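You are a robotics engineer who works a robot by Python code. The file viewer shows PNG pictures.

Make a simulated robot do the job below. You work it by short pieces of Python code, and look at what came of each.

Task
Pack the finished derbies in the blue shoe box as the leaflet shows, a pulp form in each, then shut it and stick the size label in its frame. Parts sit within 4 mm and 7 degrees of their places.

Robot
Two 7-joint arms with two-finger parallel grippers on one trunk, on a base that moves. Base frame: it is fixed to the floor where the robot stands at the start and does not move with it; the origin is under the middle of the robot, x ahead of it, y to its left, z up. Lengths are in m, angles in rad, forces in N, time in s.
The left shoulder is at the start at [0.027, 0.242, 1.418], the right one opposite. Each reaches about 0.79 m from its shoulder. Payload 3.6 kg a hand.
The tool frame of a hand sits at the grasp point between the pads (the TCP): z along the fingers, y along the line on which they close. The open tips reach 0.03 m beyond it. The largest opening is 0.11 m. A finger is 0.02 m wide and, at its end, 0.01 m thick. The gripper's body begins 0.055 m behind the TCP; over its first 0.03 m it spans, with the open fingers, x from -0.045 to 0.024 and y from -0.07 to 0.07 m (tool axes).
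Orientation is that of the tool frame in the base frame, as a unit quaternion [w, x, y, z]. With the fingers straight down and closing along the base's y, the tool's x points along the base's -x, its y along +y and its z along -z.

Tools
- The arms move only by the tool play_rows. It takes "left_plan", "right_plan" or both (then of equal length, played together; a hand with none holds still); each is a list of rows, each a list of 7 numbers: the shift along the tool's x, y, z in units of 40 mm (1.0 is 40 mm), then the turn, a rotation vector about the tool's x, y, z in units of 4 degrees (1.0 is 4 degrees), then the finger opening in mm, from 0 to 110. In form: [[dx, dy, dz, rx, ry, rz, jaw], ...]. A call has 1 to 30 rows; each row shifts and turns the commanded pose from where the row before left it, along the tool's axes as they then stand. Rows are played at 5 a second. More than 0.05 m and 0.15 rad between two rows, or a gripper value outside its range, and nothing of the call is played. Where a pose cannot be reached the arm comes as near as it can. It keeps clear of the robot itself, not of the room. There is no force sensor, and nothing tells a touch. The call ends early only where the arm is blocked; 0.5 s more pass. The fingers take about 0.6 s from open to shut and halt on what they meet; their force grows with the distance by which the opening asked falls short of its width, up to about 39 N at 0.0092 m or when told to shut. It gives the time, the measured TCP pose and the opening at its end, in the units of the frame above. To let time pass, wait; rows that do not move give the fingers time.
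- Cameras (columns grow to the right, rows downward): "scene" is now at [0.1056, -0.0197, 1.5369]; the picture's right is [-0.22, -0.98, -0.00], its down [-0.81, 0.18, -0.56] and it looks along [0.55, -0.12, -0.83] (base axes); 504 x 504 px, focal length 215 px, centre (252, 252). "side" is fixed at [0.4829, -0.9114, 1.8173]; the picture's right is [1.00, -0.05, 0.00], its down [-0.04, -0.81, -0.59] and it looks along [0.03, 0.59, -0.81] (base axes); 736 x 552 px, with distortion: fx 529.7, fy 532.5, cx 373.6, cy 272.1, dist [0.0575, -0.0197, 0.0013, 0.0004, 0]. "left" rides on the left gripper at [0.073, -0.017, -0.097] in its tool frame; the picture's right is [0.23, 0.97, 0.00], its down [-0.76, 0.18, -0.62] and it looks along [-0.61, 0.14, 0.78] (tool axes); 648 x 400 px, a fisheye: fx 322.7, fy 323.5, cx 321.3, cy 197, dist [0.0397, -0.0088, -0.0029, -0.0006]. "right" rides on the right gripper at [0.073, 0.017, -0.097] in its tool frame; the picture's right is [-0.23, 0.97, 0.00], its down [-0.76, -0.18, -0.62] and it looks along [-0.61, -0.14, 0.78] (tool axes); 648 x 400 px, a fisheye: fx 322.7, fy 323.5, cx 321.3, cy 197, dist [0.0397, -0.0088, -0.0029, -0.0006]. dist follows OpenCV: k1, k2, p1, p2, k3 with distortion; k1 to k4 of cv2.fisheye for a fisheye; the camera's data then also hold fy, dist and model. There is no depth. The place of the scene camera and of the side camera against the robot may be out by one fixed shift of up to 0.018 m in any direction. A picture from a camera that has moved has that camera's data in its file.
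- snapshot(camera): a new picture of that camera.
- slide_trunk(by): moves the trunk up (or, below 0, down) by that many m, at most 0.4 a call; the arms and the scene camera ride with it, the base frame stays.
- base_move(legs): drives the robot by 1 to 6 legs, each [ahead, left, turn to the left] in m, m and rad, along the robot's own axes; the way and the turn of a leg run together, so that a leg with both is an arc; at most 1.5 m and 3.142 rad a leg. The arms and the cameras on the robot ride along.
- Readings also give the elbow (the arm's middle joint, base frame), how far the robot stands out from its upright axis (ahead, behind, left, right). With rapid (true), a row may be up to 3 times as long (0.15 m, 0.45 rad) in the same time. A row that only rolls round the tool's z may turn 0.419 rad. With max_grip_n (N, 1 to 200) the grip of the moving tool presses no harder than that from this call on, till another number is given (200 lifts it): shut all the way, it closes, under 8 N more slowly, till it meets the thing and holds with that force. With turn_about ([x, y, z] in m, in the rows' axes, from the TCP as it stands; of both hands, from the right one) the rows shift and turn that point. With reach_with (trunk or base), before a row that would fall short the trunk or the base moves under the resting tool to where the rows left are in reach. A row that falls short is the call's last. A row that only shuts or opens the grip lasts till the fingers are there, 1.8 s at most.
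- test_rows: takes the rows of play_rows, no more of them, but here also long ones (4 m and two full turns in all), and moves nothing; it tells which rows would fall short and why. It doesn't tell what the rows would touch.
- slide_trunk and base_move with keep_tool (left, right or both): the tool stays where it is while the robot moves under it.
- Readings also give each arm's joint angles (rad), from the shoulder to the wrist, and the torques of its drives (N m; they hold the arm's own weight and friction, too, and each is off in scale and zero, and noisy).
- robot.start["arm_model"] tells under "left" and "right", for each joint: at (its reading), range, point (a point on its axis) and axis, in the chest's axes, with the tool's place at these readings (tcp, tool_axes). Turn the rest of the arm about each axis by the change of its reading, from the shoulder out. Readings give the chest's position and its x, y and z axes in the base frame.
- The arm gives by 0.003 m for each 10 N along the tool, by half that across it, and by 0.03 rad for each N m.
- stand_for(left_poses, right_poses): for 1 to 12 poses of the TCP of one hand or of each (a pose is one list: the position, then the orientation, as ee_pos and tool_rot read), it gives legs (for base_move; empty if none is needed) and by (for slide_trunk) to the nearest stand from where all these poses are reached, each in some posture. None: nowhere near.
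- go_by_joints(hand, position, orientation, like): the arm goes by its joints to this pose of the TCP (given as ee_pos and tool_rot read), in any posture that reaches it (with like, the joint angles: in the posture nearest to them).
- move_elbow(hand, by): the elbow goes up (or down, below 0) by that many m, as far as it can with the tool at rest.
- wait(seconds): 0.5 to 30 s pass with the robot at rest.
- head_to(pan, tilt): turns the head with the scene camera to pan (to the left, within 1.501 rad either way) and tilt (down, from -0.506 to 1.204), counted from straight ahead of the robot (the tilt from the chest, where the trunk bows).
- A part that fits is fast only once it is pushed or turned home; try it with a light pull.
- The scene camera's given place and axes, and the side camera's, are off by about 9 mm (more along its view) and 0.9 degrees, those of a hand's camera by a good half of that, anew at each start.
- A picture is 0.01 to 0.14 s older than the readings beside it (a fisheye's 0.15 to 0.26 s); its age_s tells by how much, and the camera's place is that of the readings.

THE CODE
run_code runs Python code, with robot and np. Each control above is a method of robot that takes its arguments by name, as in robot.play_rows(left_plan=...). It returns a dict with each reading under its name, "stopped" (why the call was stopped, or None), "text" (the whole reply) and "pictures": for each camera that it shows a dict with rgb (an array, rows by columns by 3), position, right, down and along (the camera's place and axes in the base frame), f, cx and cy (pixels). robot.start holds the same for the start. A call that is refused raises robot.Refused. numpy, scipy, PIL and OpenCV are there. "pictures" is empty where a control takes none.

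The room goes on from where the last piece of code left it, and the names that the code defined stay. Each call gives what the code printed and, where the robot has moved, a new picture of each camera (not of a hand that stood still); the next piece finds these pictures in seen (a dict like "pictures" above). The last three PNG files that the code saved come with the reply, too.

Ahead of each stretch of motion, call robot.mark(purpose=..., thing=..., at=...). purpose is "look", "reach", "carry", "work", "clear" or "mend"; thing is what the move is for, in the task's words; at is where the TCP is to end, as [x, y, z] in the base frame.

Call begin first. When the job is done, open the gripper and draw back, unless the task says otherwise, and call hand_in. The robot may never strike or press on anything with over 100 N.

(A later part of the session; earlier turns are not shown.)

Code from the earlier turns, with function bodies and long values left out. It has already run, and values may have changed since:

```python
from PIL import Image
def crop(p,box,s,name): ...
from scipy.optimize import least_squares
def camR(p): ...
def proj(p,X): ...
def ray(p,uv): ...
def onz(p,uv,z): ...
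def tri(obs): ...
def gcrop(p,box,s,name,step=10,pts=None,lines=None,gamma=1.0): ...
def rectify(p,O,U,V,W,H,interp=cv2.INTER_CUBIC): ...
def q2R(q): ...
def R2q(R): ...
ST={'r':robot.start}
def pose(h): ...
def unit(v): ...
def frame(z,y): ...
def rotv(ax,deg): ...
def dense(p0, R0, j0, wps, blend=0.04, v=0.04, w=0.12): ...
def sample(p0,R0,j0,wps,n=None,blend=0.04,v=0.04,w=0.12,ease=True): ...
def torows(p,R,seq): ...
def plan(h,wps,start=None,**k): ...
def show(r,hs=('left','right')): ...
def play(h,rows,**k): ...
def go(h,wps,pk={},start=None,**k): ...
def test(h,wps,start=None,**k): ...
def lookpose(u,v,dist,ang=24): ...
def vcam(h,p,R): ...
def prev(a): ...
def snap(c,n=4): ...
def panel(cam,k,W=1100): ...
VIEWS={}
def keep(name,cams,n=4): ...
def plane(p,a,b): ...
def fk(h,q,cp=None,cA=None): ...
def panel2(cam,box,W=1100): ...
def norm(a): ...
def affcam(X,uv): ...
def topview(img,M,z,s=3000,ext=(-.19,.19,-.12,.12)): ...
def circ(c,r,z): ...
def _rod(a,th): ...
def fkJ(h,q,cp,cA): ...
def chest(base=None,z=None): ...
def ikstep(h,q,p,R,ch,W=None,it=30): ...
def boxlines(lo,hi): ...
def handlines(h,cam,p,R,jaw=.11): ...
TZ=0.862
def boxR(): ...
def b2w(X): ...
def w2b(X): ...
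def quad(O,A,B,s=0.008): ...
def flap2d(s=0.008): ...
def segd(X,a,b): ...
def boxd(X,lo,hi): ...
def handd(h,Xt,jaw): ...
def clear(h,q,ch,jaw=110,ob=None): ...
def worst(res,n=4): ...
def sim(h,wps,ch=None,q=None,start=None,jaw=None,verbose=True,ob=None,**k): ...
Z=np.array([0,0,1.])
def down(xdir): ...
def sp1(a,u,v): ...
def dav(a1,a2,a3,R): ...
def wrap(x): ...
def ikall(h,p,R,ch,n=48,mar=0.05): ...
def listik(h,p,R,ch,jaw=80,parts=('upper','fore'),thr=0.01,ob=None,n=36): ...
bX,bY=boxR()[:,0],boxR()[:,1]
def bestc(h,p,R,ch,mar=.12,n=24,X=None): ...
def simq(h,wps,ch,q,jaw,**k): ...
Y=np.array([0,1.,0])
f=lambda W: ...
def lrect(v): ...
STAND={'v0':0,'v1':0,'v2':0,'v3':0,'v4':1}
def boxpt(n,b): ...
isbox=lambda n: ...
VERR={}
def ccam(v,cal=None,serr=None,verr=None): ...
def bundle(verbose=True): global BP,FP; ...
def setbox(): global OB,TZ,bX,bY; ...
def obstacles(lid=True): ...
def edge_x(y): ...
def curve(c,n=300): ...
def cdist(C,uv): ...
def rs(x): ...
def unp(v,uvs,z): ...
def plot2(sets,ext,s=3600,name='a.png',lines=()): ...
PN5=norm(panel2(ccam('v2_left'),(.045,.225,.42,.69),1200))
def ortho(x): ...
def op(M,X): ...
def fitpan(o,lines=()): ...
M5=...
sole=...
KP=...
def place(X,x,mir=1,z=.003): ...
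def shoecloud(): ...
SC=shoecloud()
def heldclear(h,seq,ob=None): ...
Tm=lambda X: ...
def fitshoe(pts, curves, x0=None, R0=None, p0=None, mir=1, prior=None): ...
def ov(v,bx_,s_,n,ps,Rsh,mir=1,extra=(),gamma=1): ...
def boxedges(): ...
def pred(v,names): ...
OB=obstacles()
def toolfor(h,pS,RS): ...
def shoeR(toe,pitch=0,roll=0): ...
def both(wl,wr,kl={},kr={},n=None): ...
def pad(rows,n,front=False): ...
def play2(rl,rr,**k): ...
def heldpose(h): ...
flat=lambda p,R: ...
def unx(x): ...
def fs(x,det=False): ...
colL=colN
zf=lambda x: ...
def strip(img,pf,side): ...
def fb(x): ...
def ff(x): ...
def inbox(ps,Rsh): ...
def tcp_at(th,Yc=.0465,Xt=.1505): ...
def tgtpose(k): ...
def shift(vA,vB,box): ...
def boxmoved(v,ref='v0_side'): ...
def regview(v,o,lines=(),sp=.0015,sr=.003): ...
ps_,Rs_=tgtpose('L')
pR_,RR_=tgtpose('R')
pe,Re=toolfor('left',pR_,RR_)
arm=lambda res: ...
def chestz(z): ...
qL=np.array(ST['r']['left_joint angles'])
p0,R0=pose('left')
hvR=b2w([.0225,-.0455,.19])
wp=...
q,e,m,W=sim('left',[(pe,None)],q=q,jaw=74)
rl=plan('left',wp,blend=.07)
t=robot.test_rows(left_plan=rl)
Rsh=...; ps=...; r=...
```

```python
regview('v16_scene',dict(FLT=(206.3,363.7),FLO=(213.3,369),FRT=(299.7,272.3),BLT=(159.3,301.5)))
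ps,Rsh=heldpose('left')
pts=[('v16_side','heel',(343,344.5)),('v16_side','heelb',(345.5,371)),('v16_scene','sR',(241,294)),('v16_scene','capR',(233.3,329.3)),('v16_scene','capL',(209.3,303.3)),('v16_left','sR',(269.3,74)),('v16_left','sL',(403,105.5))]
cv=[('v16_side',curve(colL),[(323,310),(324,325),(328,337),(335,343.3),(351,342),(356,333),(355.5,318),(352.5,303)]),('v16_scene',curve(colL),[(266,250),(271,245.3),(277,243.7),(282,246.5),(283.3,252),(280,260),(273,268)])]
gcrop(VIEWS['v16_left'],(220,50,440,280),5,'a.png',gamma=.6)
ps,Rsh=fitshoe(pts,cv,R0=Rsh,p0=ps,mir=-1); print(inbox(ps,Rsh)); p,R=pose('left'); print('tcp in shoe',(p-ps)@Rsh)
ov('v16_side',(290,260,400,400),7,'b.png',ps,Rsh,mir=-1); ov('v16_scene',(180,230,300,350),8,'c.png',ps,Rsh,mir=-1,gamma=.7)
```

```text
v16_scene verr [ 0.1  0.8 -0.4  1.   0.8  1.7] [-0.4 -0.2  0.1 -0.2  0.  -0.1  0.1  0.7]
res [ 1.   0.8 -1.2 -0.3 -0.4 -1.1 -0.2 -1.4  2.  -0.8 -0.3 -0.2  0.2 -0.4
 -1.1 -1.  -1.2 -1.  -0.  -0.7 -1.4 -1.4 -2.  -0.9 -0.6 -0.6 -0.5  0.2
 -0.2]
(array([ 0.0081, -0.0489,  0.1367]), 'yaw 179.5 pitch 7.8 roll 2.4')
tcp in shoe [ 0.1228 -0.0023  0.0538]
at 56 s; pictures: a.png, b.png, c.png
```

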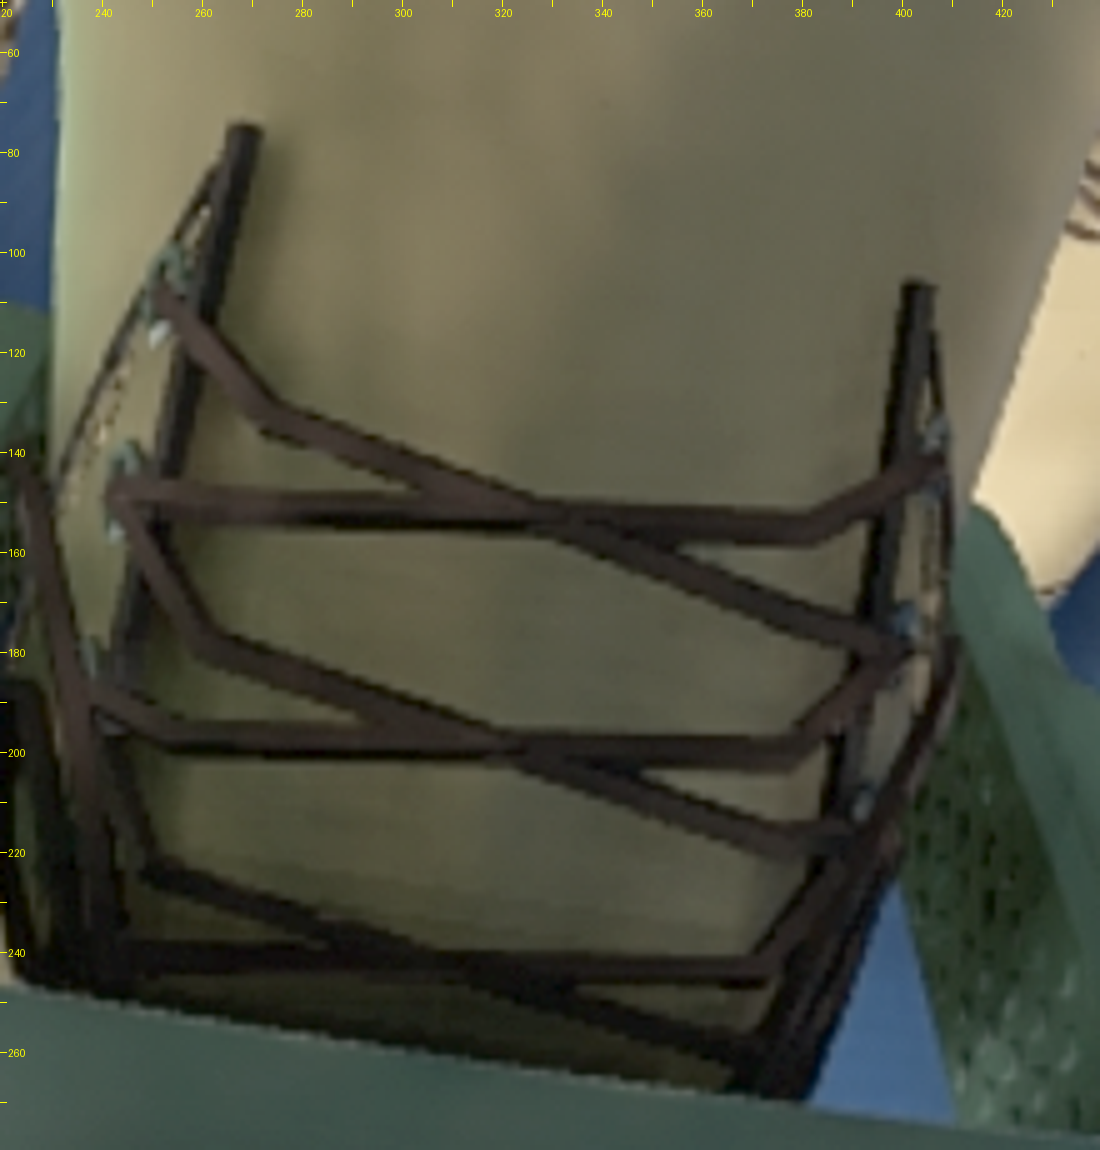

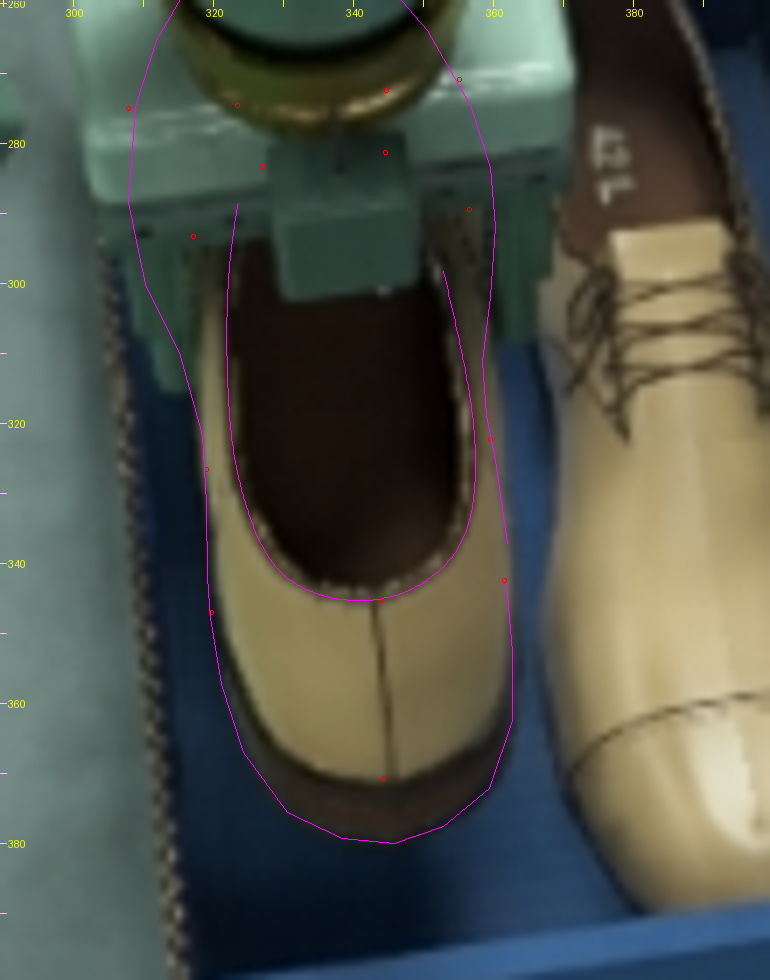

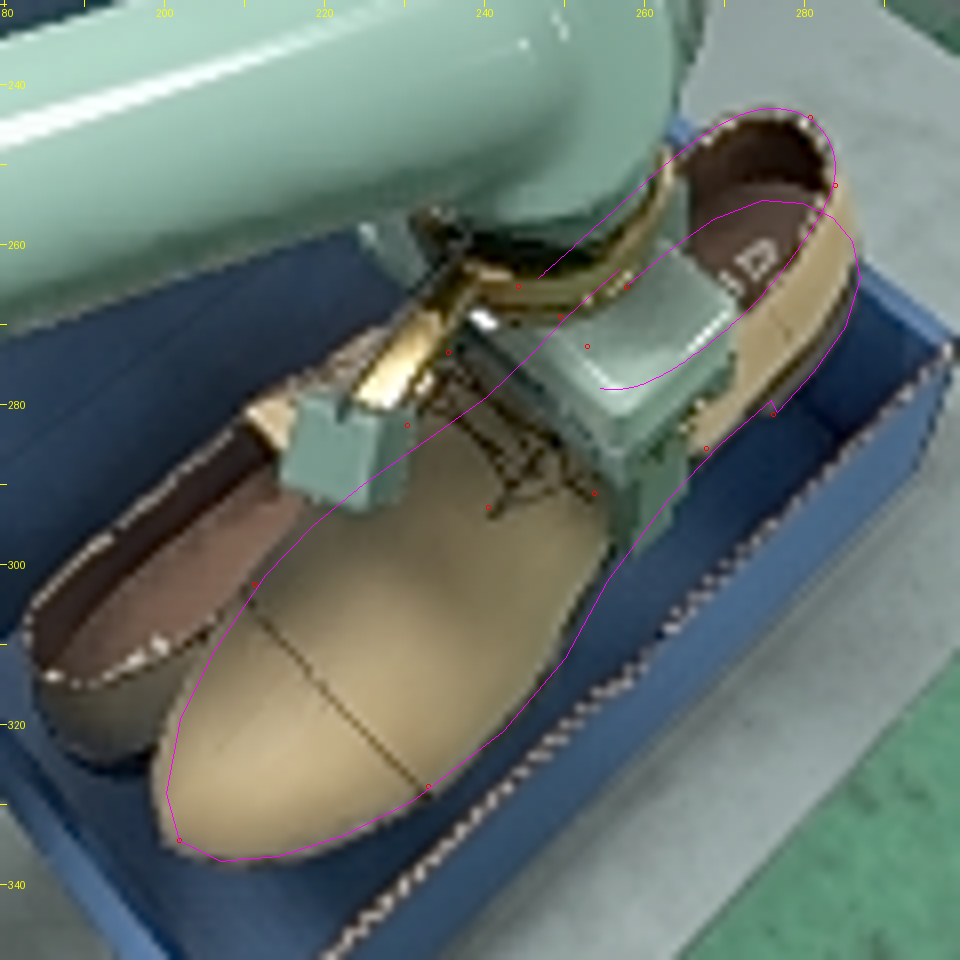

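```python
p0,R0=pose('left')
pe2=b2w([.0222,-.0452,.0605]); Re2=down(-bX)
wp=[(pe2+Z*.045-bX*.002,Re2),(pe2,Re2)]
robot.mark(purpose='carry',thing='right derby',at=pe2.tolist())
r=go('left',wp,v=.02,blend=.01); print(w2b(pose('left')[0]))
STAND['v17']=2; keep('v17',('left','side','scene')); boxmoved('v17_side','v13_side')
print('L shoe',shift('v13_side','v17_side',(375,352,418,385)))
VERR['v17_scene']=VERR['v16_scene']
ov('v17_side',(300,270,410,410),7,'a.png',pR_,RR_,mir=-1,gamma=.7); ov('v17_scene',(175,240,305,375),8,'b.png',pR_,RR_,mir=-1,gamma=.7,extra=boxedges()[:12]); ov('v17_left',(130,0,520,300),3,'c.png',pR_,RR_,mir=-1,extra=boxedges(),gamma=.6)
```

```text
t 57.8 stopped: None base [0.153, -0.2067, -0.431] chest [0.157, -0.2075, 1.4224]
left [0.4581, -0.405, 0.9134] [-0.001, 0.666, 0.746, 0.002] open 0.0749 elbow [0.4563, -0.1336, 1.2075] q [0.813, -0.072, -1.539, 1.038, 1.285, -1.52, 0.628] tq [13.85, -5.23, 5.38, 3.76, 0.03, 0.04, -0.05]
[ 0.024  -0.0462  0.0621]
box shift px: FR (array([0.19, 0.44]), 0.906) BR (array([ 0.01, -0.02]), 0.992) FL (array([0.72, 0.87]), 0.923)
L shoe (array([ 1.27, -0.12]), 0.968)
at 58 s; pictures: scene, left, side, a.png, b.png, c.png
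```

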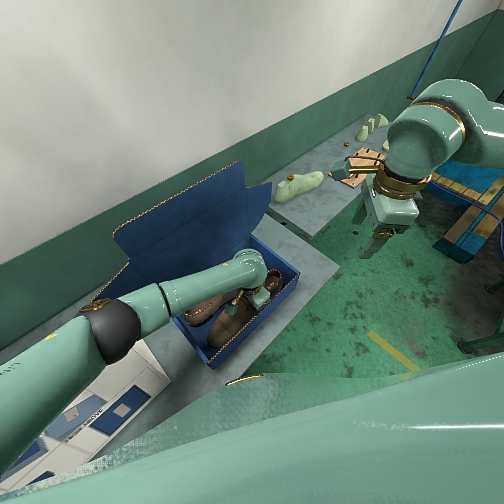

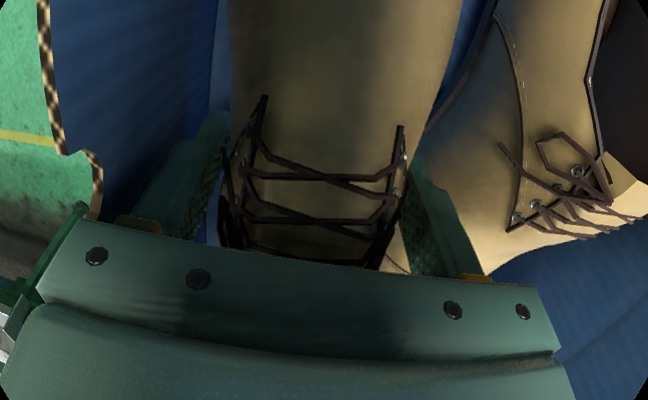

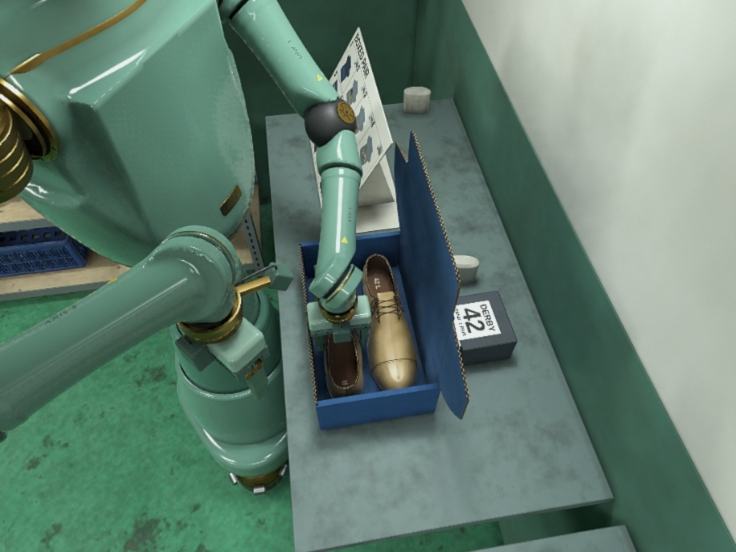

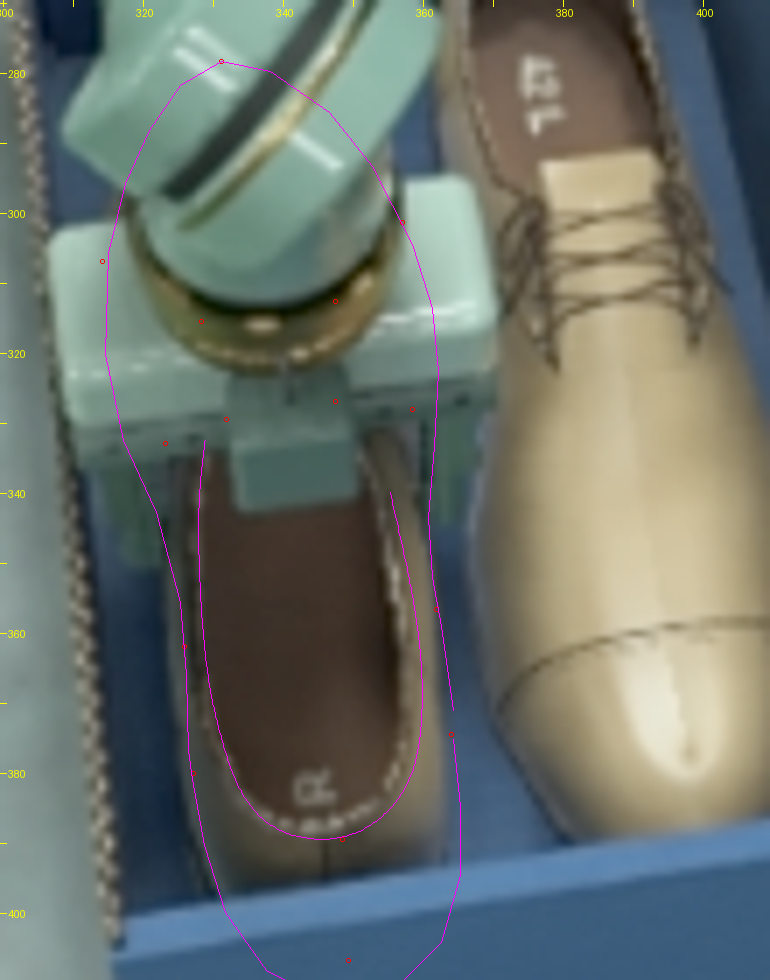

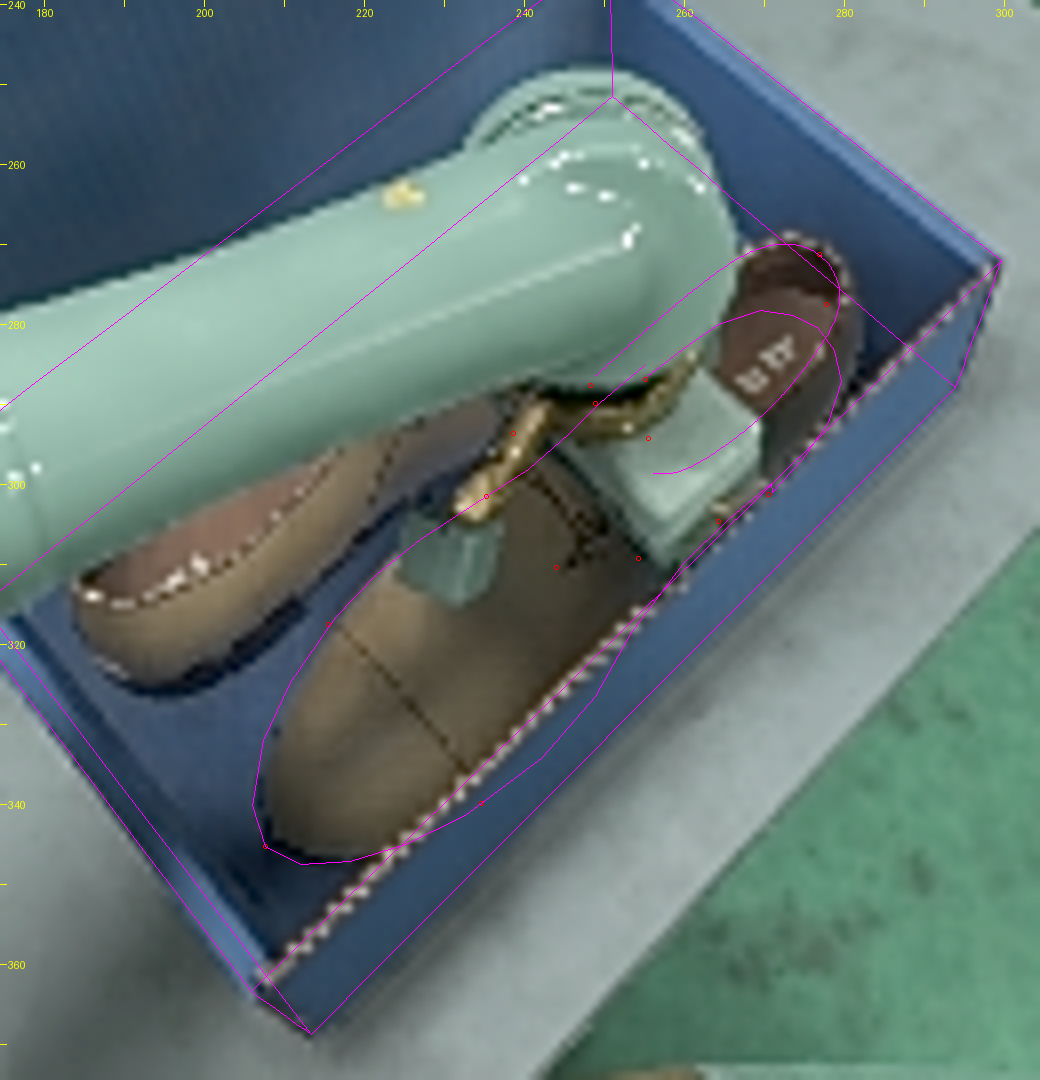

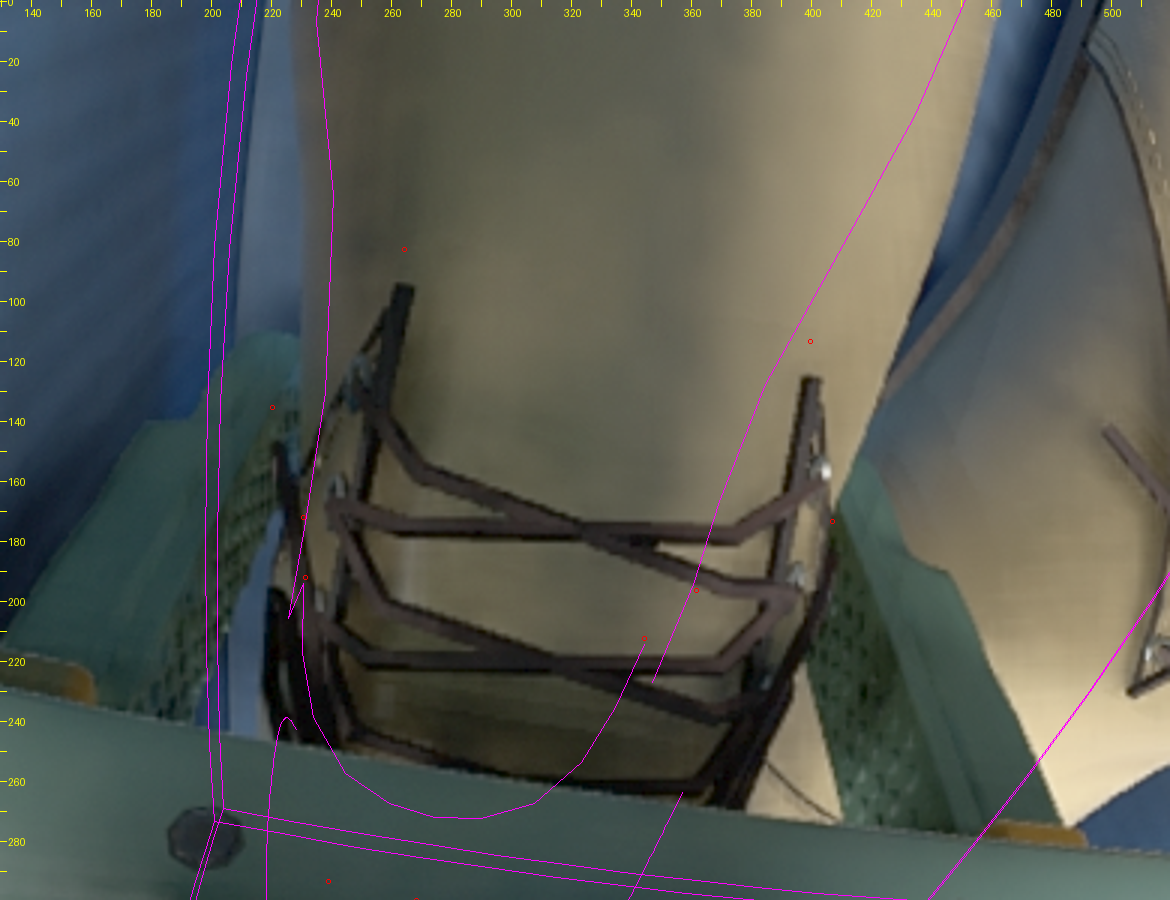

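```python
pts=[('v17_side','heel',(345.7,387.7)),('v17_scene','sR',(245.3,310.7)),('v17_scene','capL',(216,317.7)),('v17_left','sR',(264.3,94)),('v17_left','sL',(400,125)),('v17_left','lR',(222,147))]
cv=[('v17_side',curve(colL),[(327,345),(328,365),(331.5,379),(338,386.5),(352,385),(356.7,376),(356.5,358),(353.7,342)]),('v17_scene',curve(colL),[(268,270.5),(273,268.7),(278,270.3),(280.3,275),(278.5,282),(273,289)]),('v17_scene',sole,[(207,343),(211,346.3),(219,346.7)])]
ps,Rsh=fitshoe(pts,cv,R0=RR_,p0=pR_,mir=-1); print(inbox(ps,Rsh)); p,R=pose('left'); print('tcp in shoe',(p-ps)@Rsh,'heel',w2b(ps+Rsh@[.02,0,0]),'ball',w2b(ps+Rsh@[.2,0,0]))
print(proj(ccam('v17_left'),np.array([KP['sR'],KP['lR'],KP['qR']])@Rs_.T+ps_))
print(shift('v13_side','v17_side',(374,296,402,326)))
gcrop(VIEWS['v17_left'],(420,0,648,270),4,'a.png',gamma=.7,pts=proj(ccam('v17_left'),np.array([KP['sR'],KP['lR'],KP['qR'],KP['tR']])@Rs_.T+ps_))
```

```text
res [ 1.1  0.6 -1.  -1.1  0.9 -1.7 -0.1 -1.2  0.1  0.7 -5.2 -0.6  0.4  0.2
 -0.1 -0.4 -0.6 -1.4 -1.8 -1.7 -0.   0.  -0.3 -0.4  0.5  0.6 -1.5 -1.4
 -1.2]
(array([ 0.0072, -0.0466,  0.0062]), 'yaw 178.8 pitch 2.5 roll 0.6')
tcp in shoe [ 0.1238 -0.0002  0.0551] heel [ 0.1301 -0.0492  0.0116] ball [-0.0497 -0.0454  0.0037]
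[[500.0871 228.0151]
 [490.0386 138.5133]
 [485.6081  12.6761]]
(array([ 0.22, -0.  ]), 0.971)
at 58 s; pictures: a.png
```

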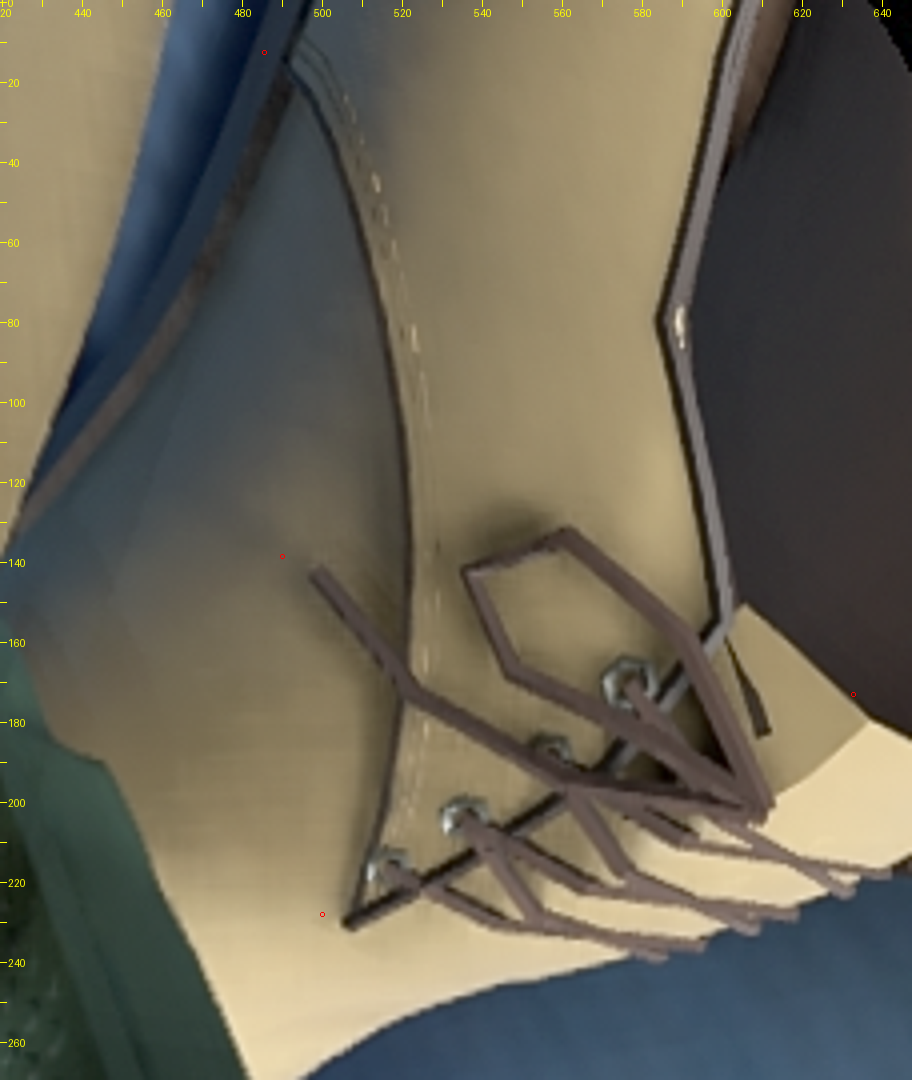

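```python
p0,R0=pose('left'); d=-.0043*bX+.0015*bY; Rn=rotv(Z,1.3)@R0
robot.mark(purpose='carry',thing='right derby',at=(p0+d-Z*.004).tolist())
seq=[(p0+d*.5,rotv(Z,.7)@R0,45),(p0+d-Z*.001,Rn,45),(p0+d-Z*.003,Rn,45),(p0+d-Z*.0042,Rn,45)]
r=play('left',torows(p0,R0,seq)); print(w2b(pose('left')[0]))
STAND['v18']=2; keep('v18',('left','side','scene')); boxmoved('v18_side','v17_side')
VERR['v18_scene']=VERR['v16_scene']
ov('v18_side',(300,270,410,410),7,'a.png',pR_,RR_,mir=-1,gamma=.7); ov('v18_scene',(175,240,305,375),8,'b.png',pR_,RR_,mir=-1,gamma=.7,extra=boxedges()[:12]); ov('v18_left',(130,0,520,300),3,'c.png',pR_,RR_,mir=-1,extra=boxedges(),gamma=.6)
```

```text
t 58.8 stopped: None base [0.153, -0.2067, -0.431] chest [0.1568, -0.2071, 1.4225]
left [0.4589, -0.4016, 0.9099] [0.0, 0.659, 0.752, 0.003] open 0.0749 elbow [0.4522, -0.1303, 1.2059] q [0.808, -0.065, -1.539, 1.044, 1.276, -1.517, 0.642] tq [11.27, -4.22, 3.76, 2.43, 0.17, 0.14, 0.07]
[ 0.0207 -0.045   0.0586]
box shift px: FR (array([ 0.02, -0.02]), 0.995) BR (array([-0.  , -0.01]), 0.999) FL (array([-0.03, -0.  ]), 0.999)
at 59 s; pictures: scene, left, side, a.png, b.png, c.png
```

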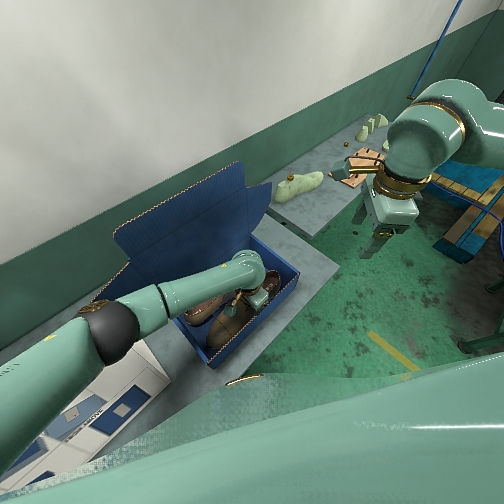

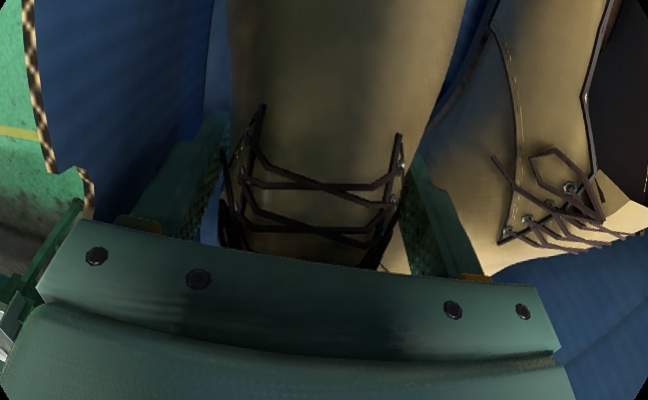

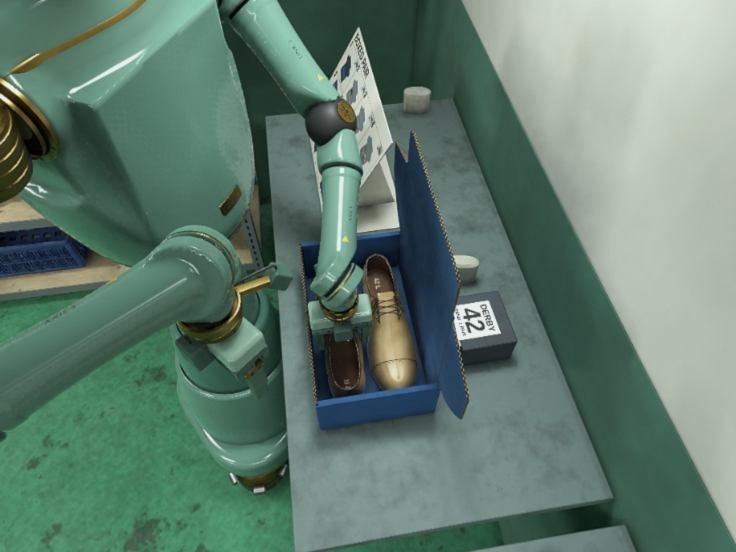

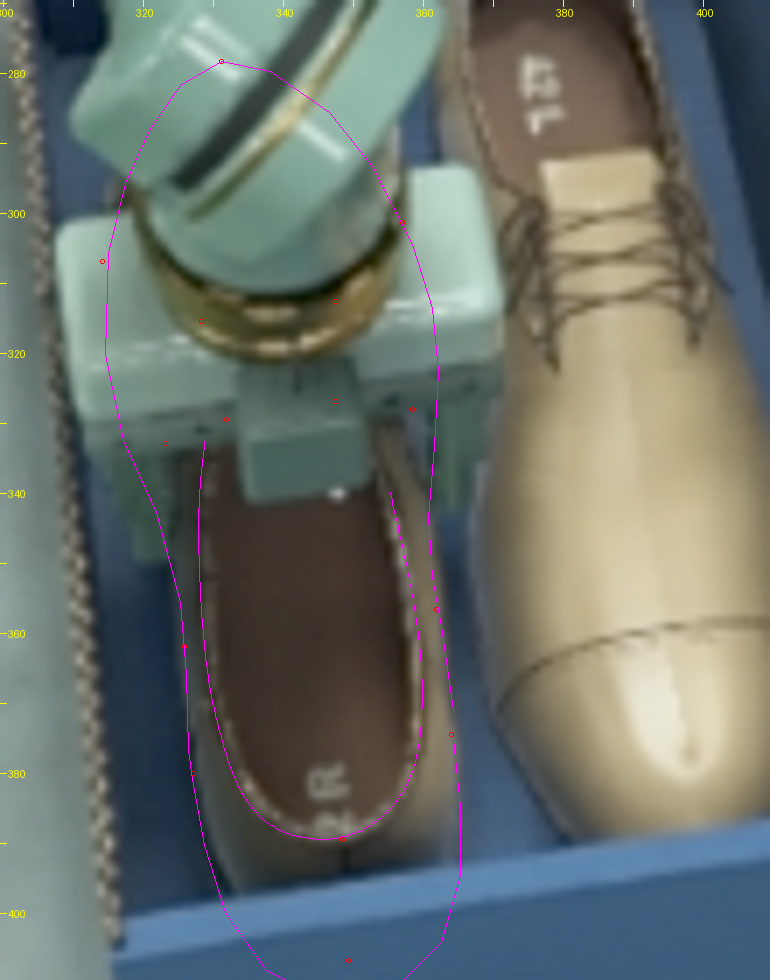

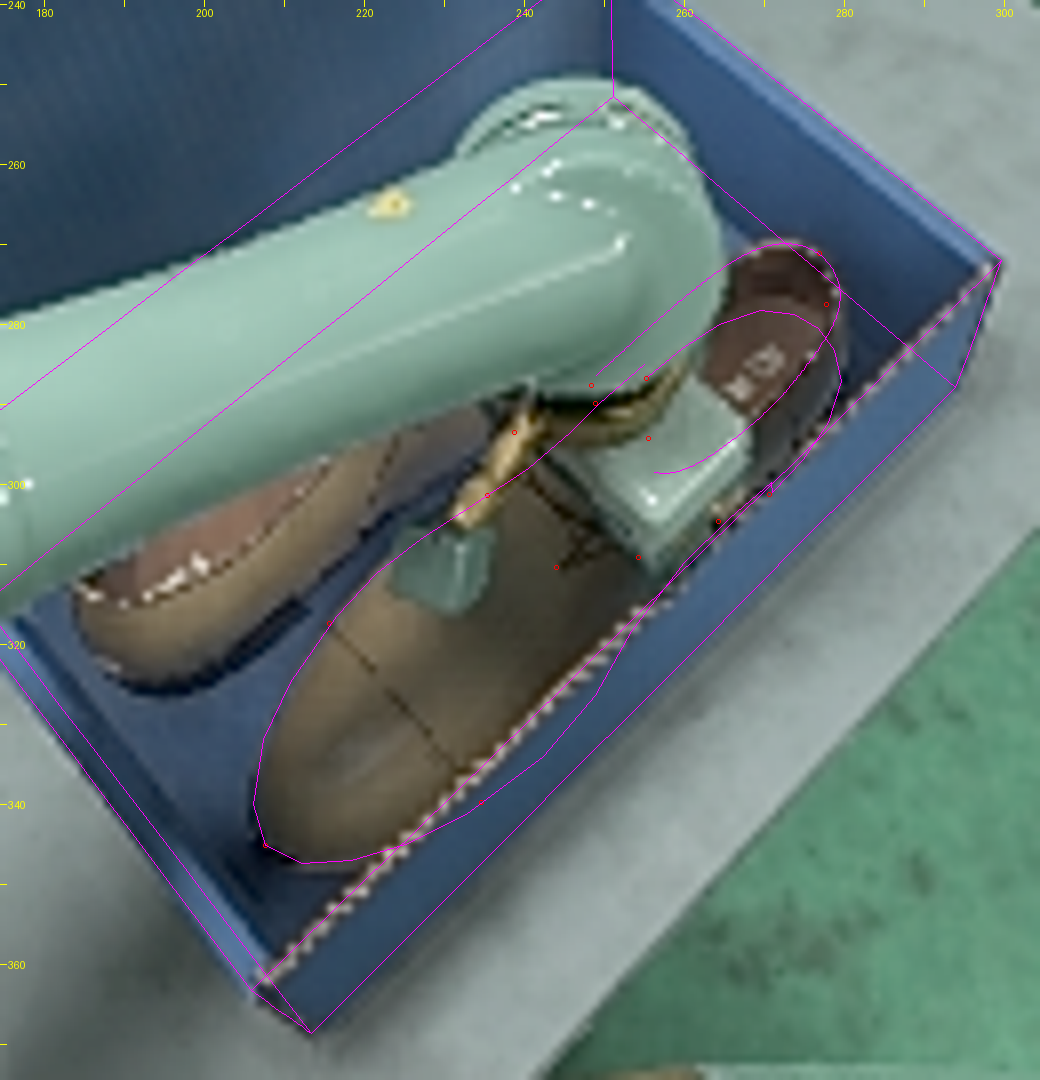

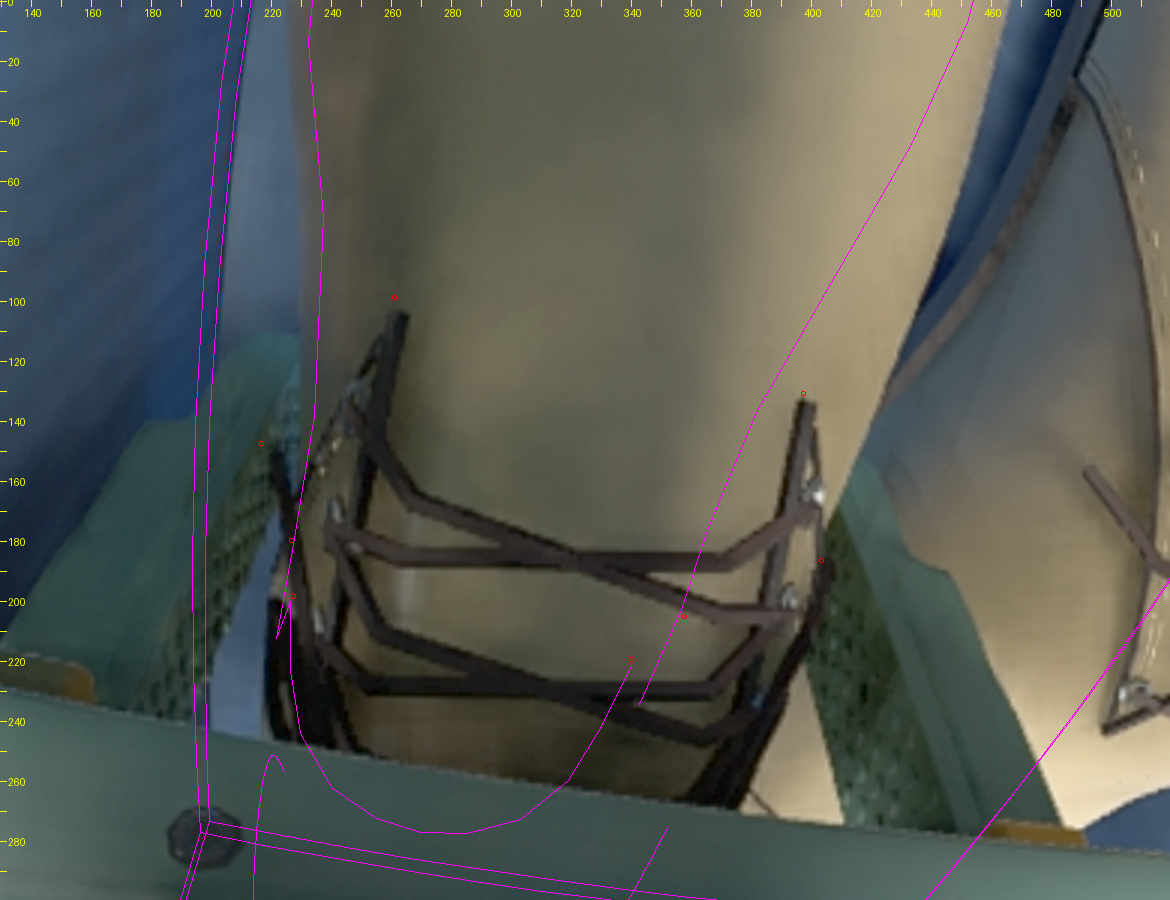

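```python
def ell(c,A,B,yaw=0,n=60): t=np.linspace(0,2*np.pi,n); return np.c_[A*np.cos(t),B*np.sin(t),0*t]@_rod(Z,yaw).T+c
for nm_,uv,Yc in(('back',(433,548),.0478),('front',(813,876),-.0477)):
    x=np.linalg.solve(M5[:,[0,2]],np.array(uv)-M5[:,3]-M5[:,1]*Yc); print(nm_,x,'x in shoe',.1447-abs(x[0]))
# far form: fit top and bottom ellipses in the side picture
sdc=ccam('v18_side')
top=[(403.3,91),(406,87.7),(411,86.3),(422,86.3),(427,88.5),(430.3,91.3),(427,93.8),(420,94.8),(412,94.5),(406,93.3)]; bot=[(403.5,110),(407,112.7),(413,113.3),(420,113.7),(425,112.5),(428,110)]
f=lambda x:np.r_[cdist(proj(sdc,ell([x[0],x[1],TZ+x[2]],x[3],x[4],x[5])),top),cdist(proj(sdc,ell([x[0],x[1],TZ],x[3],x[4],x[5])),bot)]
s=least_squares(f,[.68,.36,.06,.038,.018,0],x_scale=.01); print(s.x,s.fun.round(1)); FF=s.x
top=[(454,254.7),(463,254.7),(471,256),(476.5,259),(478.3,262),(476,265.5),(469,267.3),(458,267.3)]; bot=[(460,284),(467,283.5),(472,281.5),(473.7,279)]
f=lambda x:np.r_[cdist(proj(sdc,ell([x[0],x[1],TZ+x[2]],FF[3],x[3],x[4])),top),cdist(proj(sdc,ell([x[0],x[1],TZ],FF[3],x[3],x[4])),bot)]
s=least_squares(f,[.72,-.24,.06,.018,0],x_scale=.01); print(s.x,s.fun.round(1)); FN=s.x
gcrop(PN5,(280,450,1000,1000),1.8,'a.png',step=50,lines=[op(M5,ell([-.0945,.0478,.09],.038,.0185)),op(M5,ell([.0945,-.0477,.09],.038,.0185))])
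Image.fromarray(norm(panel2(ccam('v1_left'),(.87,.98,.09,.18),900))).save('b.png')
```

```text
back [-0.0957  0.0883] x in shoe 0.0490258497946556
front [0.0929 0.086 ] x in shoe 0.051849064862359934
[ 0.6791  0.3597  0.0612  0.0374  0.0202 -0.1092] [ 0.2 -0.1  0.1  0.4 -0.4  0.2 -0.  -0.3 -0.2  0.3 -0.5  0.3 -0.2  0.2
  0.1 -0.1]
[ 0.7168 -0.2349  0.0612  0.0177 -0.1151] [-0.1 -0.1  0.3  0.  -0.1  0.2 -0.  -0.1 -0.1  0.1  0.  -0.2]
at 59 s; pictures: a.png, b.png
```

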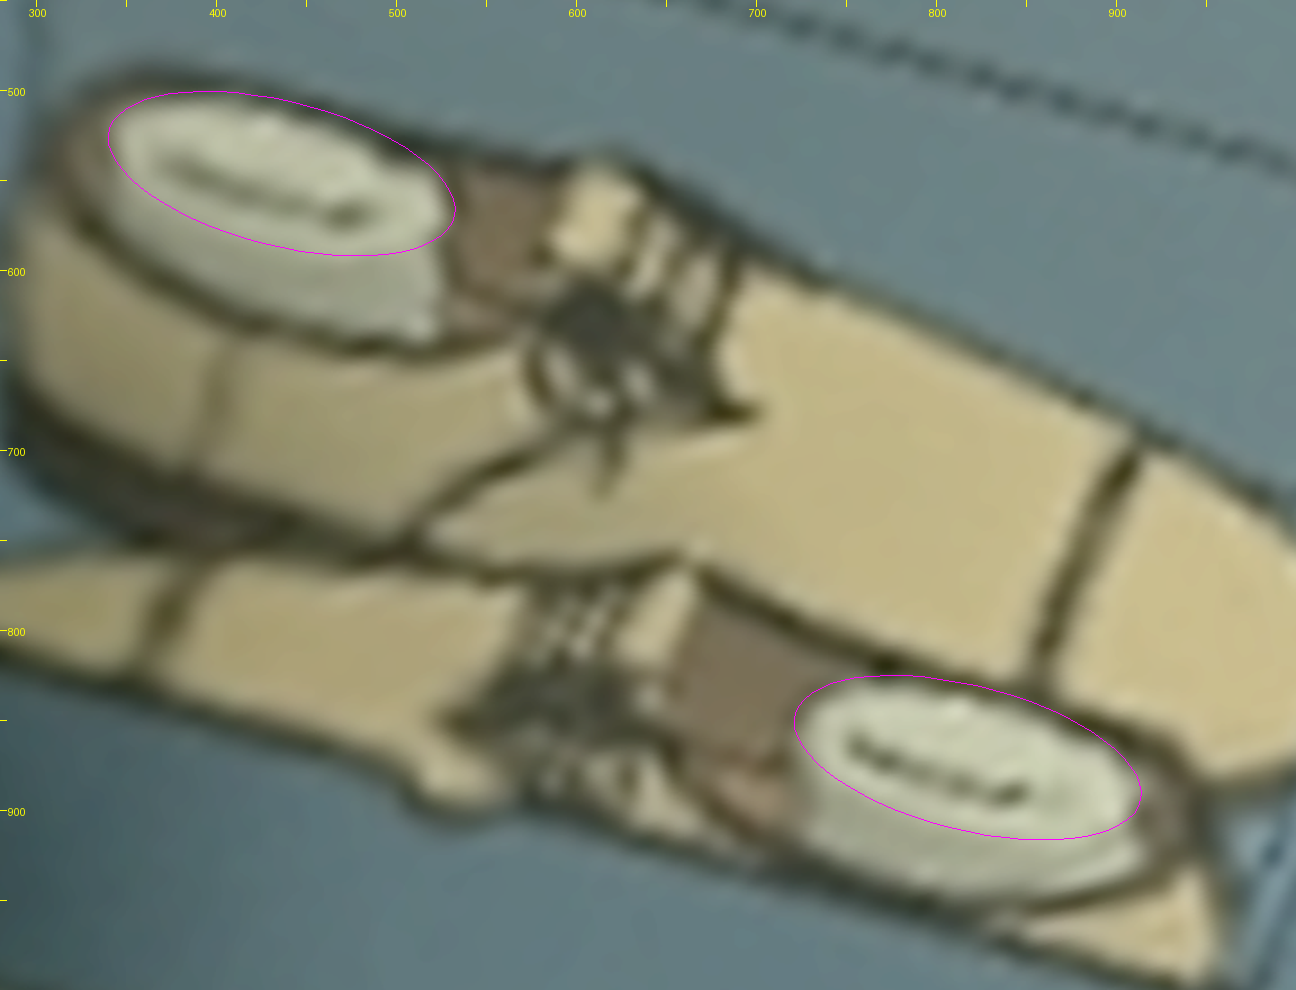

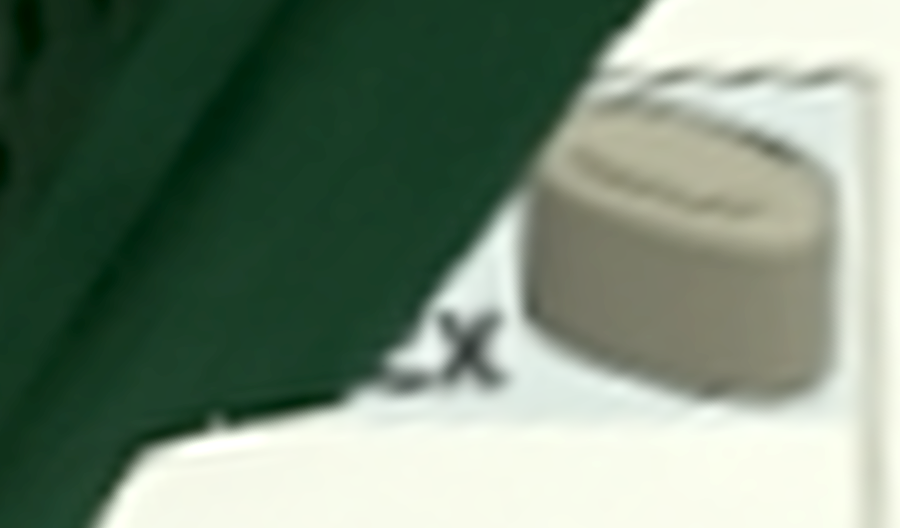

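```python
OB['shoeR']=SC*[1,-1,1]@RR_.T+pR_
OB['label']=quad((.66,-.44,.9),(.14,.015,0),(-.012,.105,0),.01)
dN=np.array([np.cos(FN[4]),np.sin(FN[4]),0]); pN=np.array([FN[0],FN[1],TZ+.061-.013+.03]); dF=np.array([np.cos(FF[5]),np.sin(FF[5]),0]); pF=np.array([FF[0],FF[1],TZ+.078])
armk=lambda res:min((round(float(v),3),k) for k,v in res.items() if k.split('-')[0] in('upper','fore','wrist'))
for z in(1.42,1.38,1.34):
    c=chestz(z)
    for nm_,pp_,Rr_ in(('near+',pN,down(dN)),('near-',pN,down(-dN)),('far+',pF,down(dF)),('far-',pF,down(-dF))):
        L=[(armk(clear('left',q,c,60)),q.round(2),fkJ('left',q,*c)[0][3].round(2)) for q in ikall('left',pp_,Rr_,c,n=48,mar=.08) if q[5]<0]
        L.sort(key=lambda x:-x[0][0]); print(z,nm_,len(L),L[:2])
```

```text
1.42 near+ 28 [((0.018, 'fore-lid'), array([ 1.15,  0.27, -1.9 ,  0.71,  1.92, -1.13, -2.02]), array([ 0.55, -0.06,  1.28])), ((0.017, 'fore-lid'), array([ 1.2 ,  0.25, -2.03,  0.71,  2.03, -1.08, -2.04]), array([ 0.55, -0.07,  1.29]))]
1.42 near- 28 [((0.018, 'fore-lid'), array([ 1.15,  0.27, -1.9 ,  0.71,  1.92, -1.14,  1.12]), array([ 0.55, -0.06,  1.28])), ((0.017, 'fore-lid'), array([ 1.2 ,  0.25, -2.03,  0.71,  2.03, -1.08,  1.1 ]), array([ 0.55, -0.07,  1.29]))]
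1.42 far+ 0 []
1.42 far- 0 []
1.38 near+ 24 [((0.031, 'fore-lid'), array([ 1.32,  0.35, -2.05,  0.96,  1.99, -1.11, -1.89]), array([ 0.58, -0.04,  1.28])), ((0.031, 'fore-lid'), array([ 1.38,  0.32, -2.19,  0.96,  2.09, -1.04, -1.93]), array([ 0.58, -0.05,  1.3 ]))]
1.38 near- 24 [((0.031, 'fore-lid'), array([ 1.32,  0.35, -2.05,  0.96,  1.99, -1.11,  1.25]), array([ 0.58, -0.04,  1.28])), ((0.031, 'fore-lid'), array([ 1.38,  0.32, -2.19,  0.96,  2.09, -1.04,  1.21]), array([ 0.58, -0.05,  1.3 ]))]
1.38 far+ 24 [((0.052, 'fore-leaf'), array([ 1.04,  0.84,  2.42,  0.5 , -1.4 , -1.24,  2.35]), array([0.52, 0.16, 1.26])), ((0.051, 'fore-leaf'), array([ 0.85,  1.21, -1.9 ,  0.5 ,  2.76, -1.06,  2.76]), array([0.48, 0.22, 1.28]))]
1.38 far- 35 [((0.052, 'fore-leaf'), array([ 1.04,  0.84,  2.42,  0.5 , -1.4 , -1.24, -0.79]), array([0.52, 0.16, 1.26])), ((0.051, 'fore-leaf'), array([ 0.85,  1.21, -1.9 ,  0.5 ,  2.76, -1.06, -0.38]), array([0.48, 0.22, 1.28]))]
1.34 near+ 23 [((0.038, 'fore-lid'), array([ 1.5 ,  0.39, -2.19,  1.13,  2.07, -1.08, -1.83]), array([ 0.59, -0.04,  1.29])), ((0.037, 'fore-lid'), array([ 1.55,  0.35, -2.33,  1.13,  2.17, -1.  , -1.88]), array([ 0.59, -0.05,  1.3 ]))]
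1.34 near- 23 [((0.038, 'fore-lid'), array([ 1.5 ,  0.39, -2.19,  1.13,  2.07, -1.08,  1.31]), array([ 0.59, -0.04,  1.29])), ((0.037, 'fore-lid'), array([ 1.55,  0.35, -2.33,  1.13,  2.17, -1.  ,  1.26]), array([ 0.59, -0.05,  1.3 ]))]
1.34 far+ 19 [((0.061, 'wrist-wall'), array([ 1.36,  0.84,  2.44,  0.77, -1.65, -1.16,  2.21]), array([0.55, 0.15, 1.27])), ((0.061, 'wrist-wall'), array([ 1.31,  0.81,  2.35,  0.77, -1.5 , -1.22,  2.21]), array([0.55, 0.14, 1.26]))]
1.34 far- 37 [((0.061, 'wrist-wall'), array([ 1.36,  0.84,  2.44,  0.77, -1.65, -1.16, -0.94]), array([0.55, 0.15, 1.27])), ((0.061, 'wrist-wall'), array([ 1.31,  0.81,  2.35,  0.77, -1.5 , -1.22, -0.94]), array([0.55, 0.14, 1.26]))]
at 59 s; pictures: none, as the robot has not moved
```

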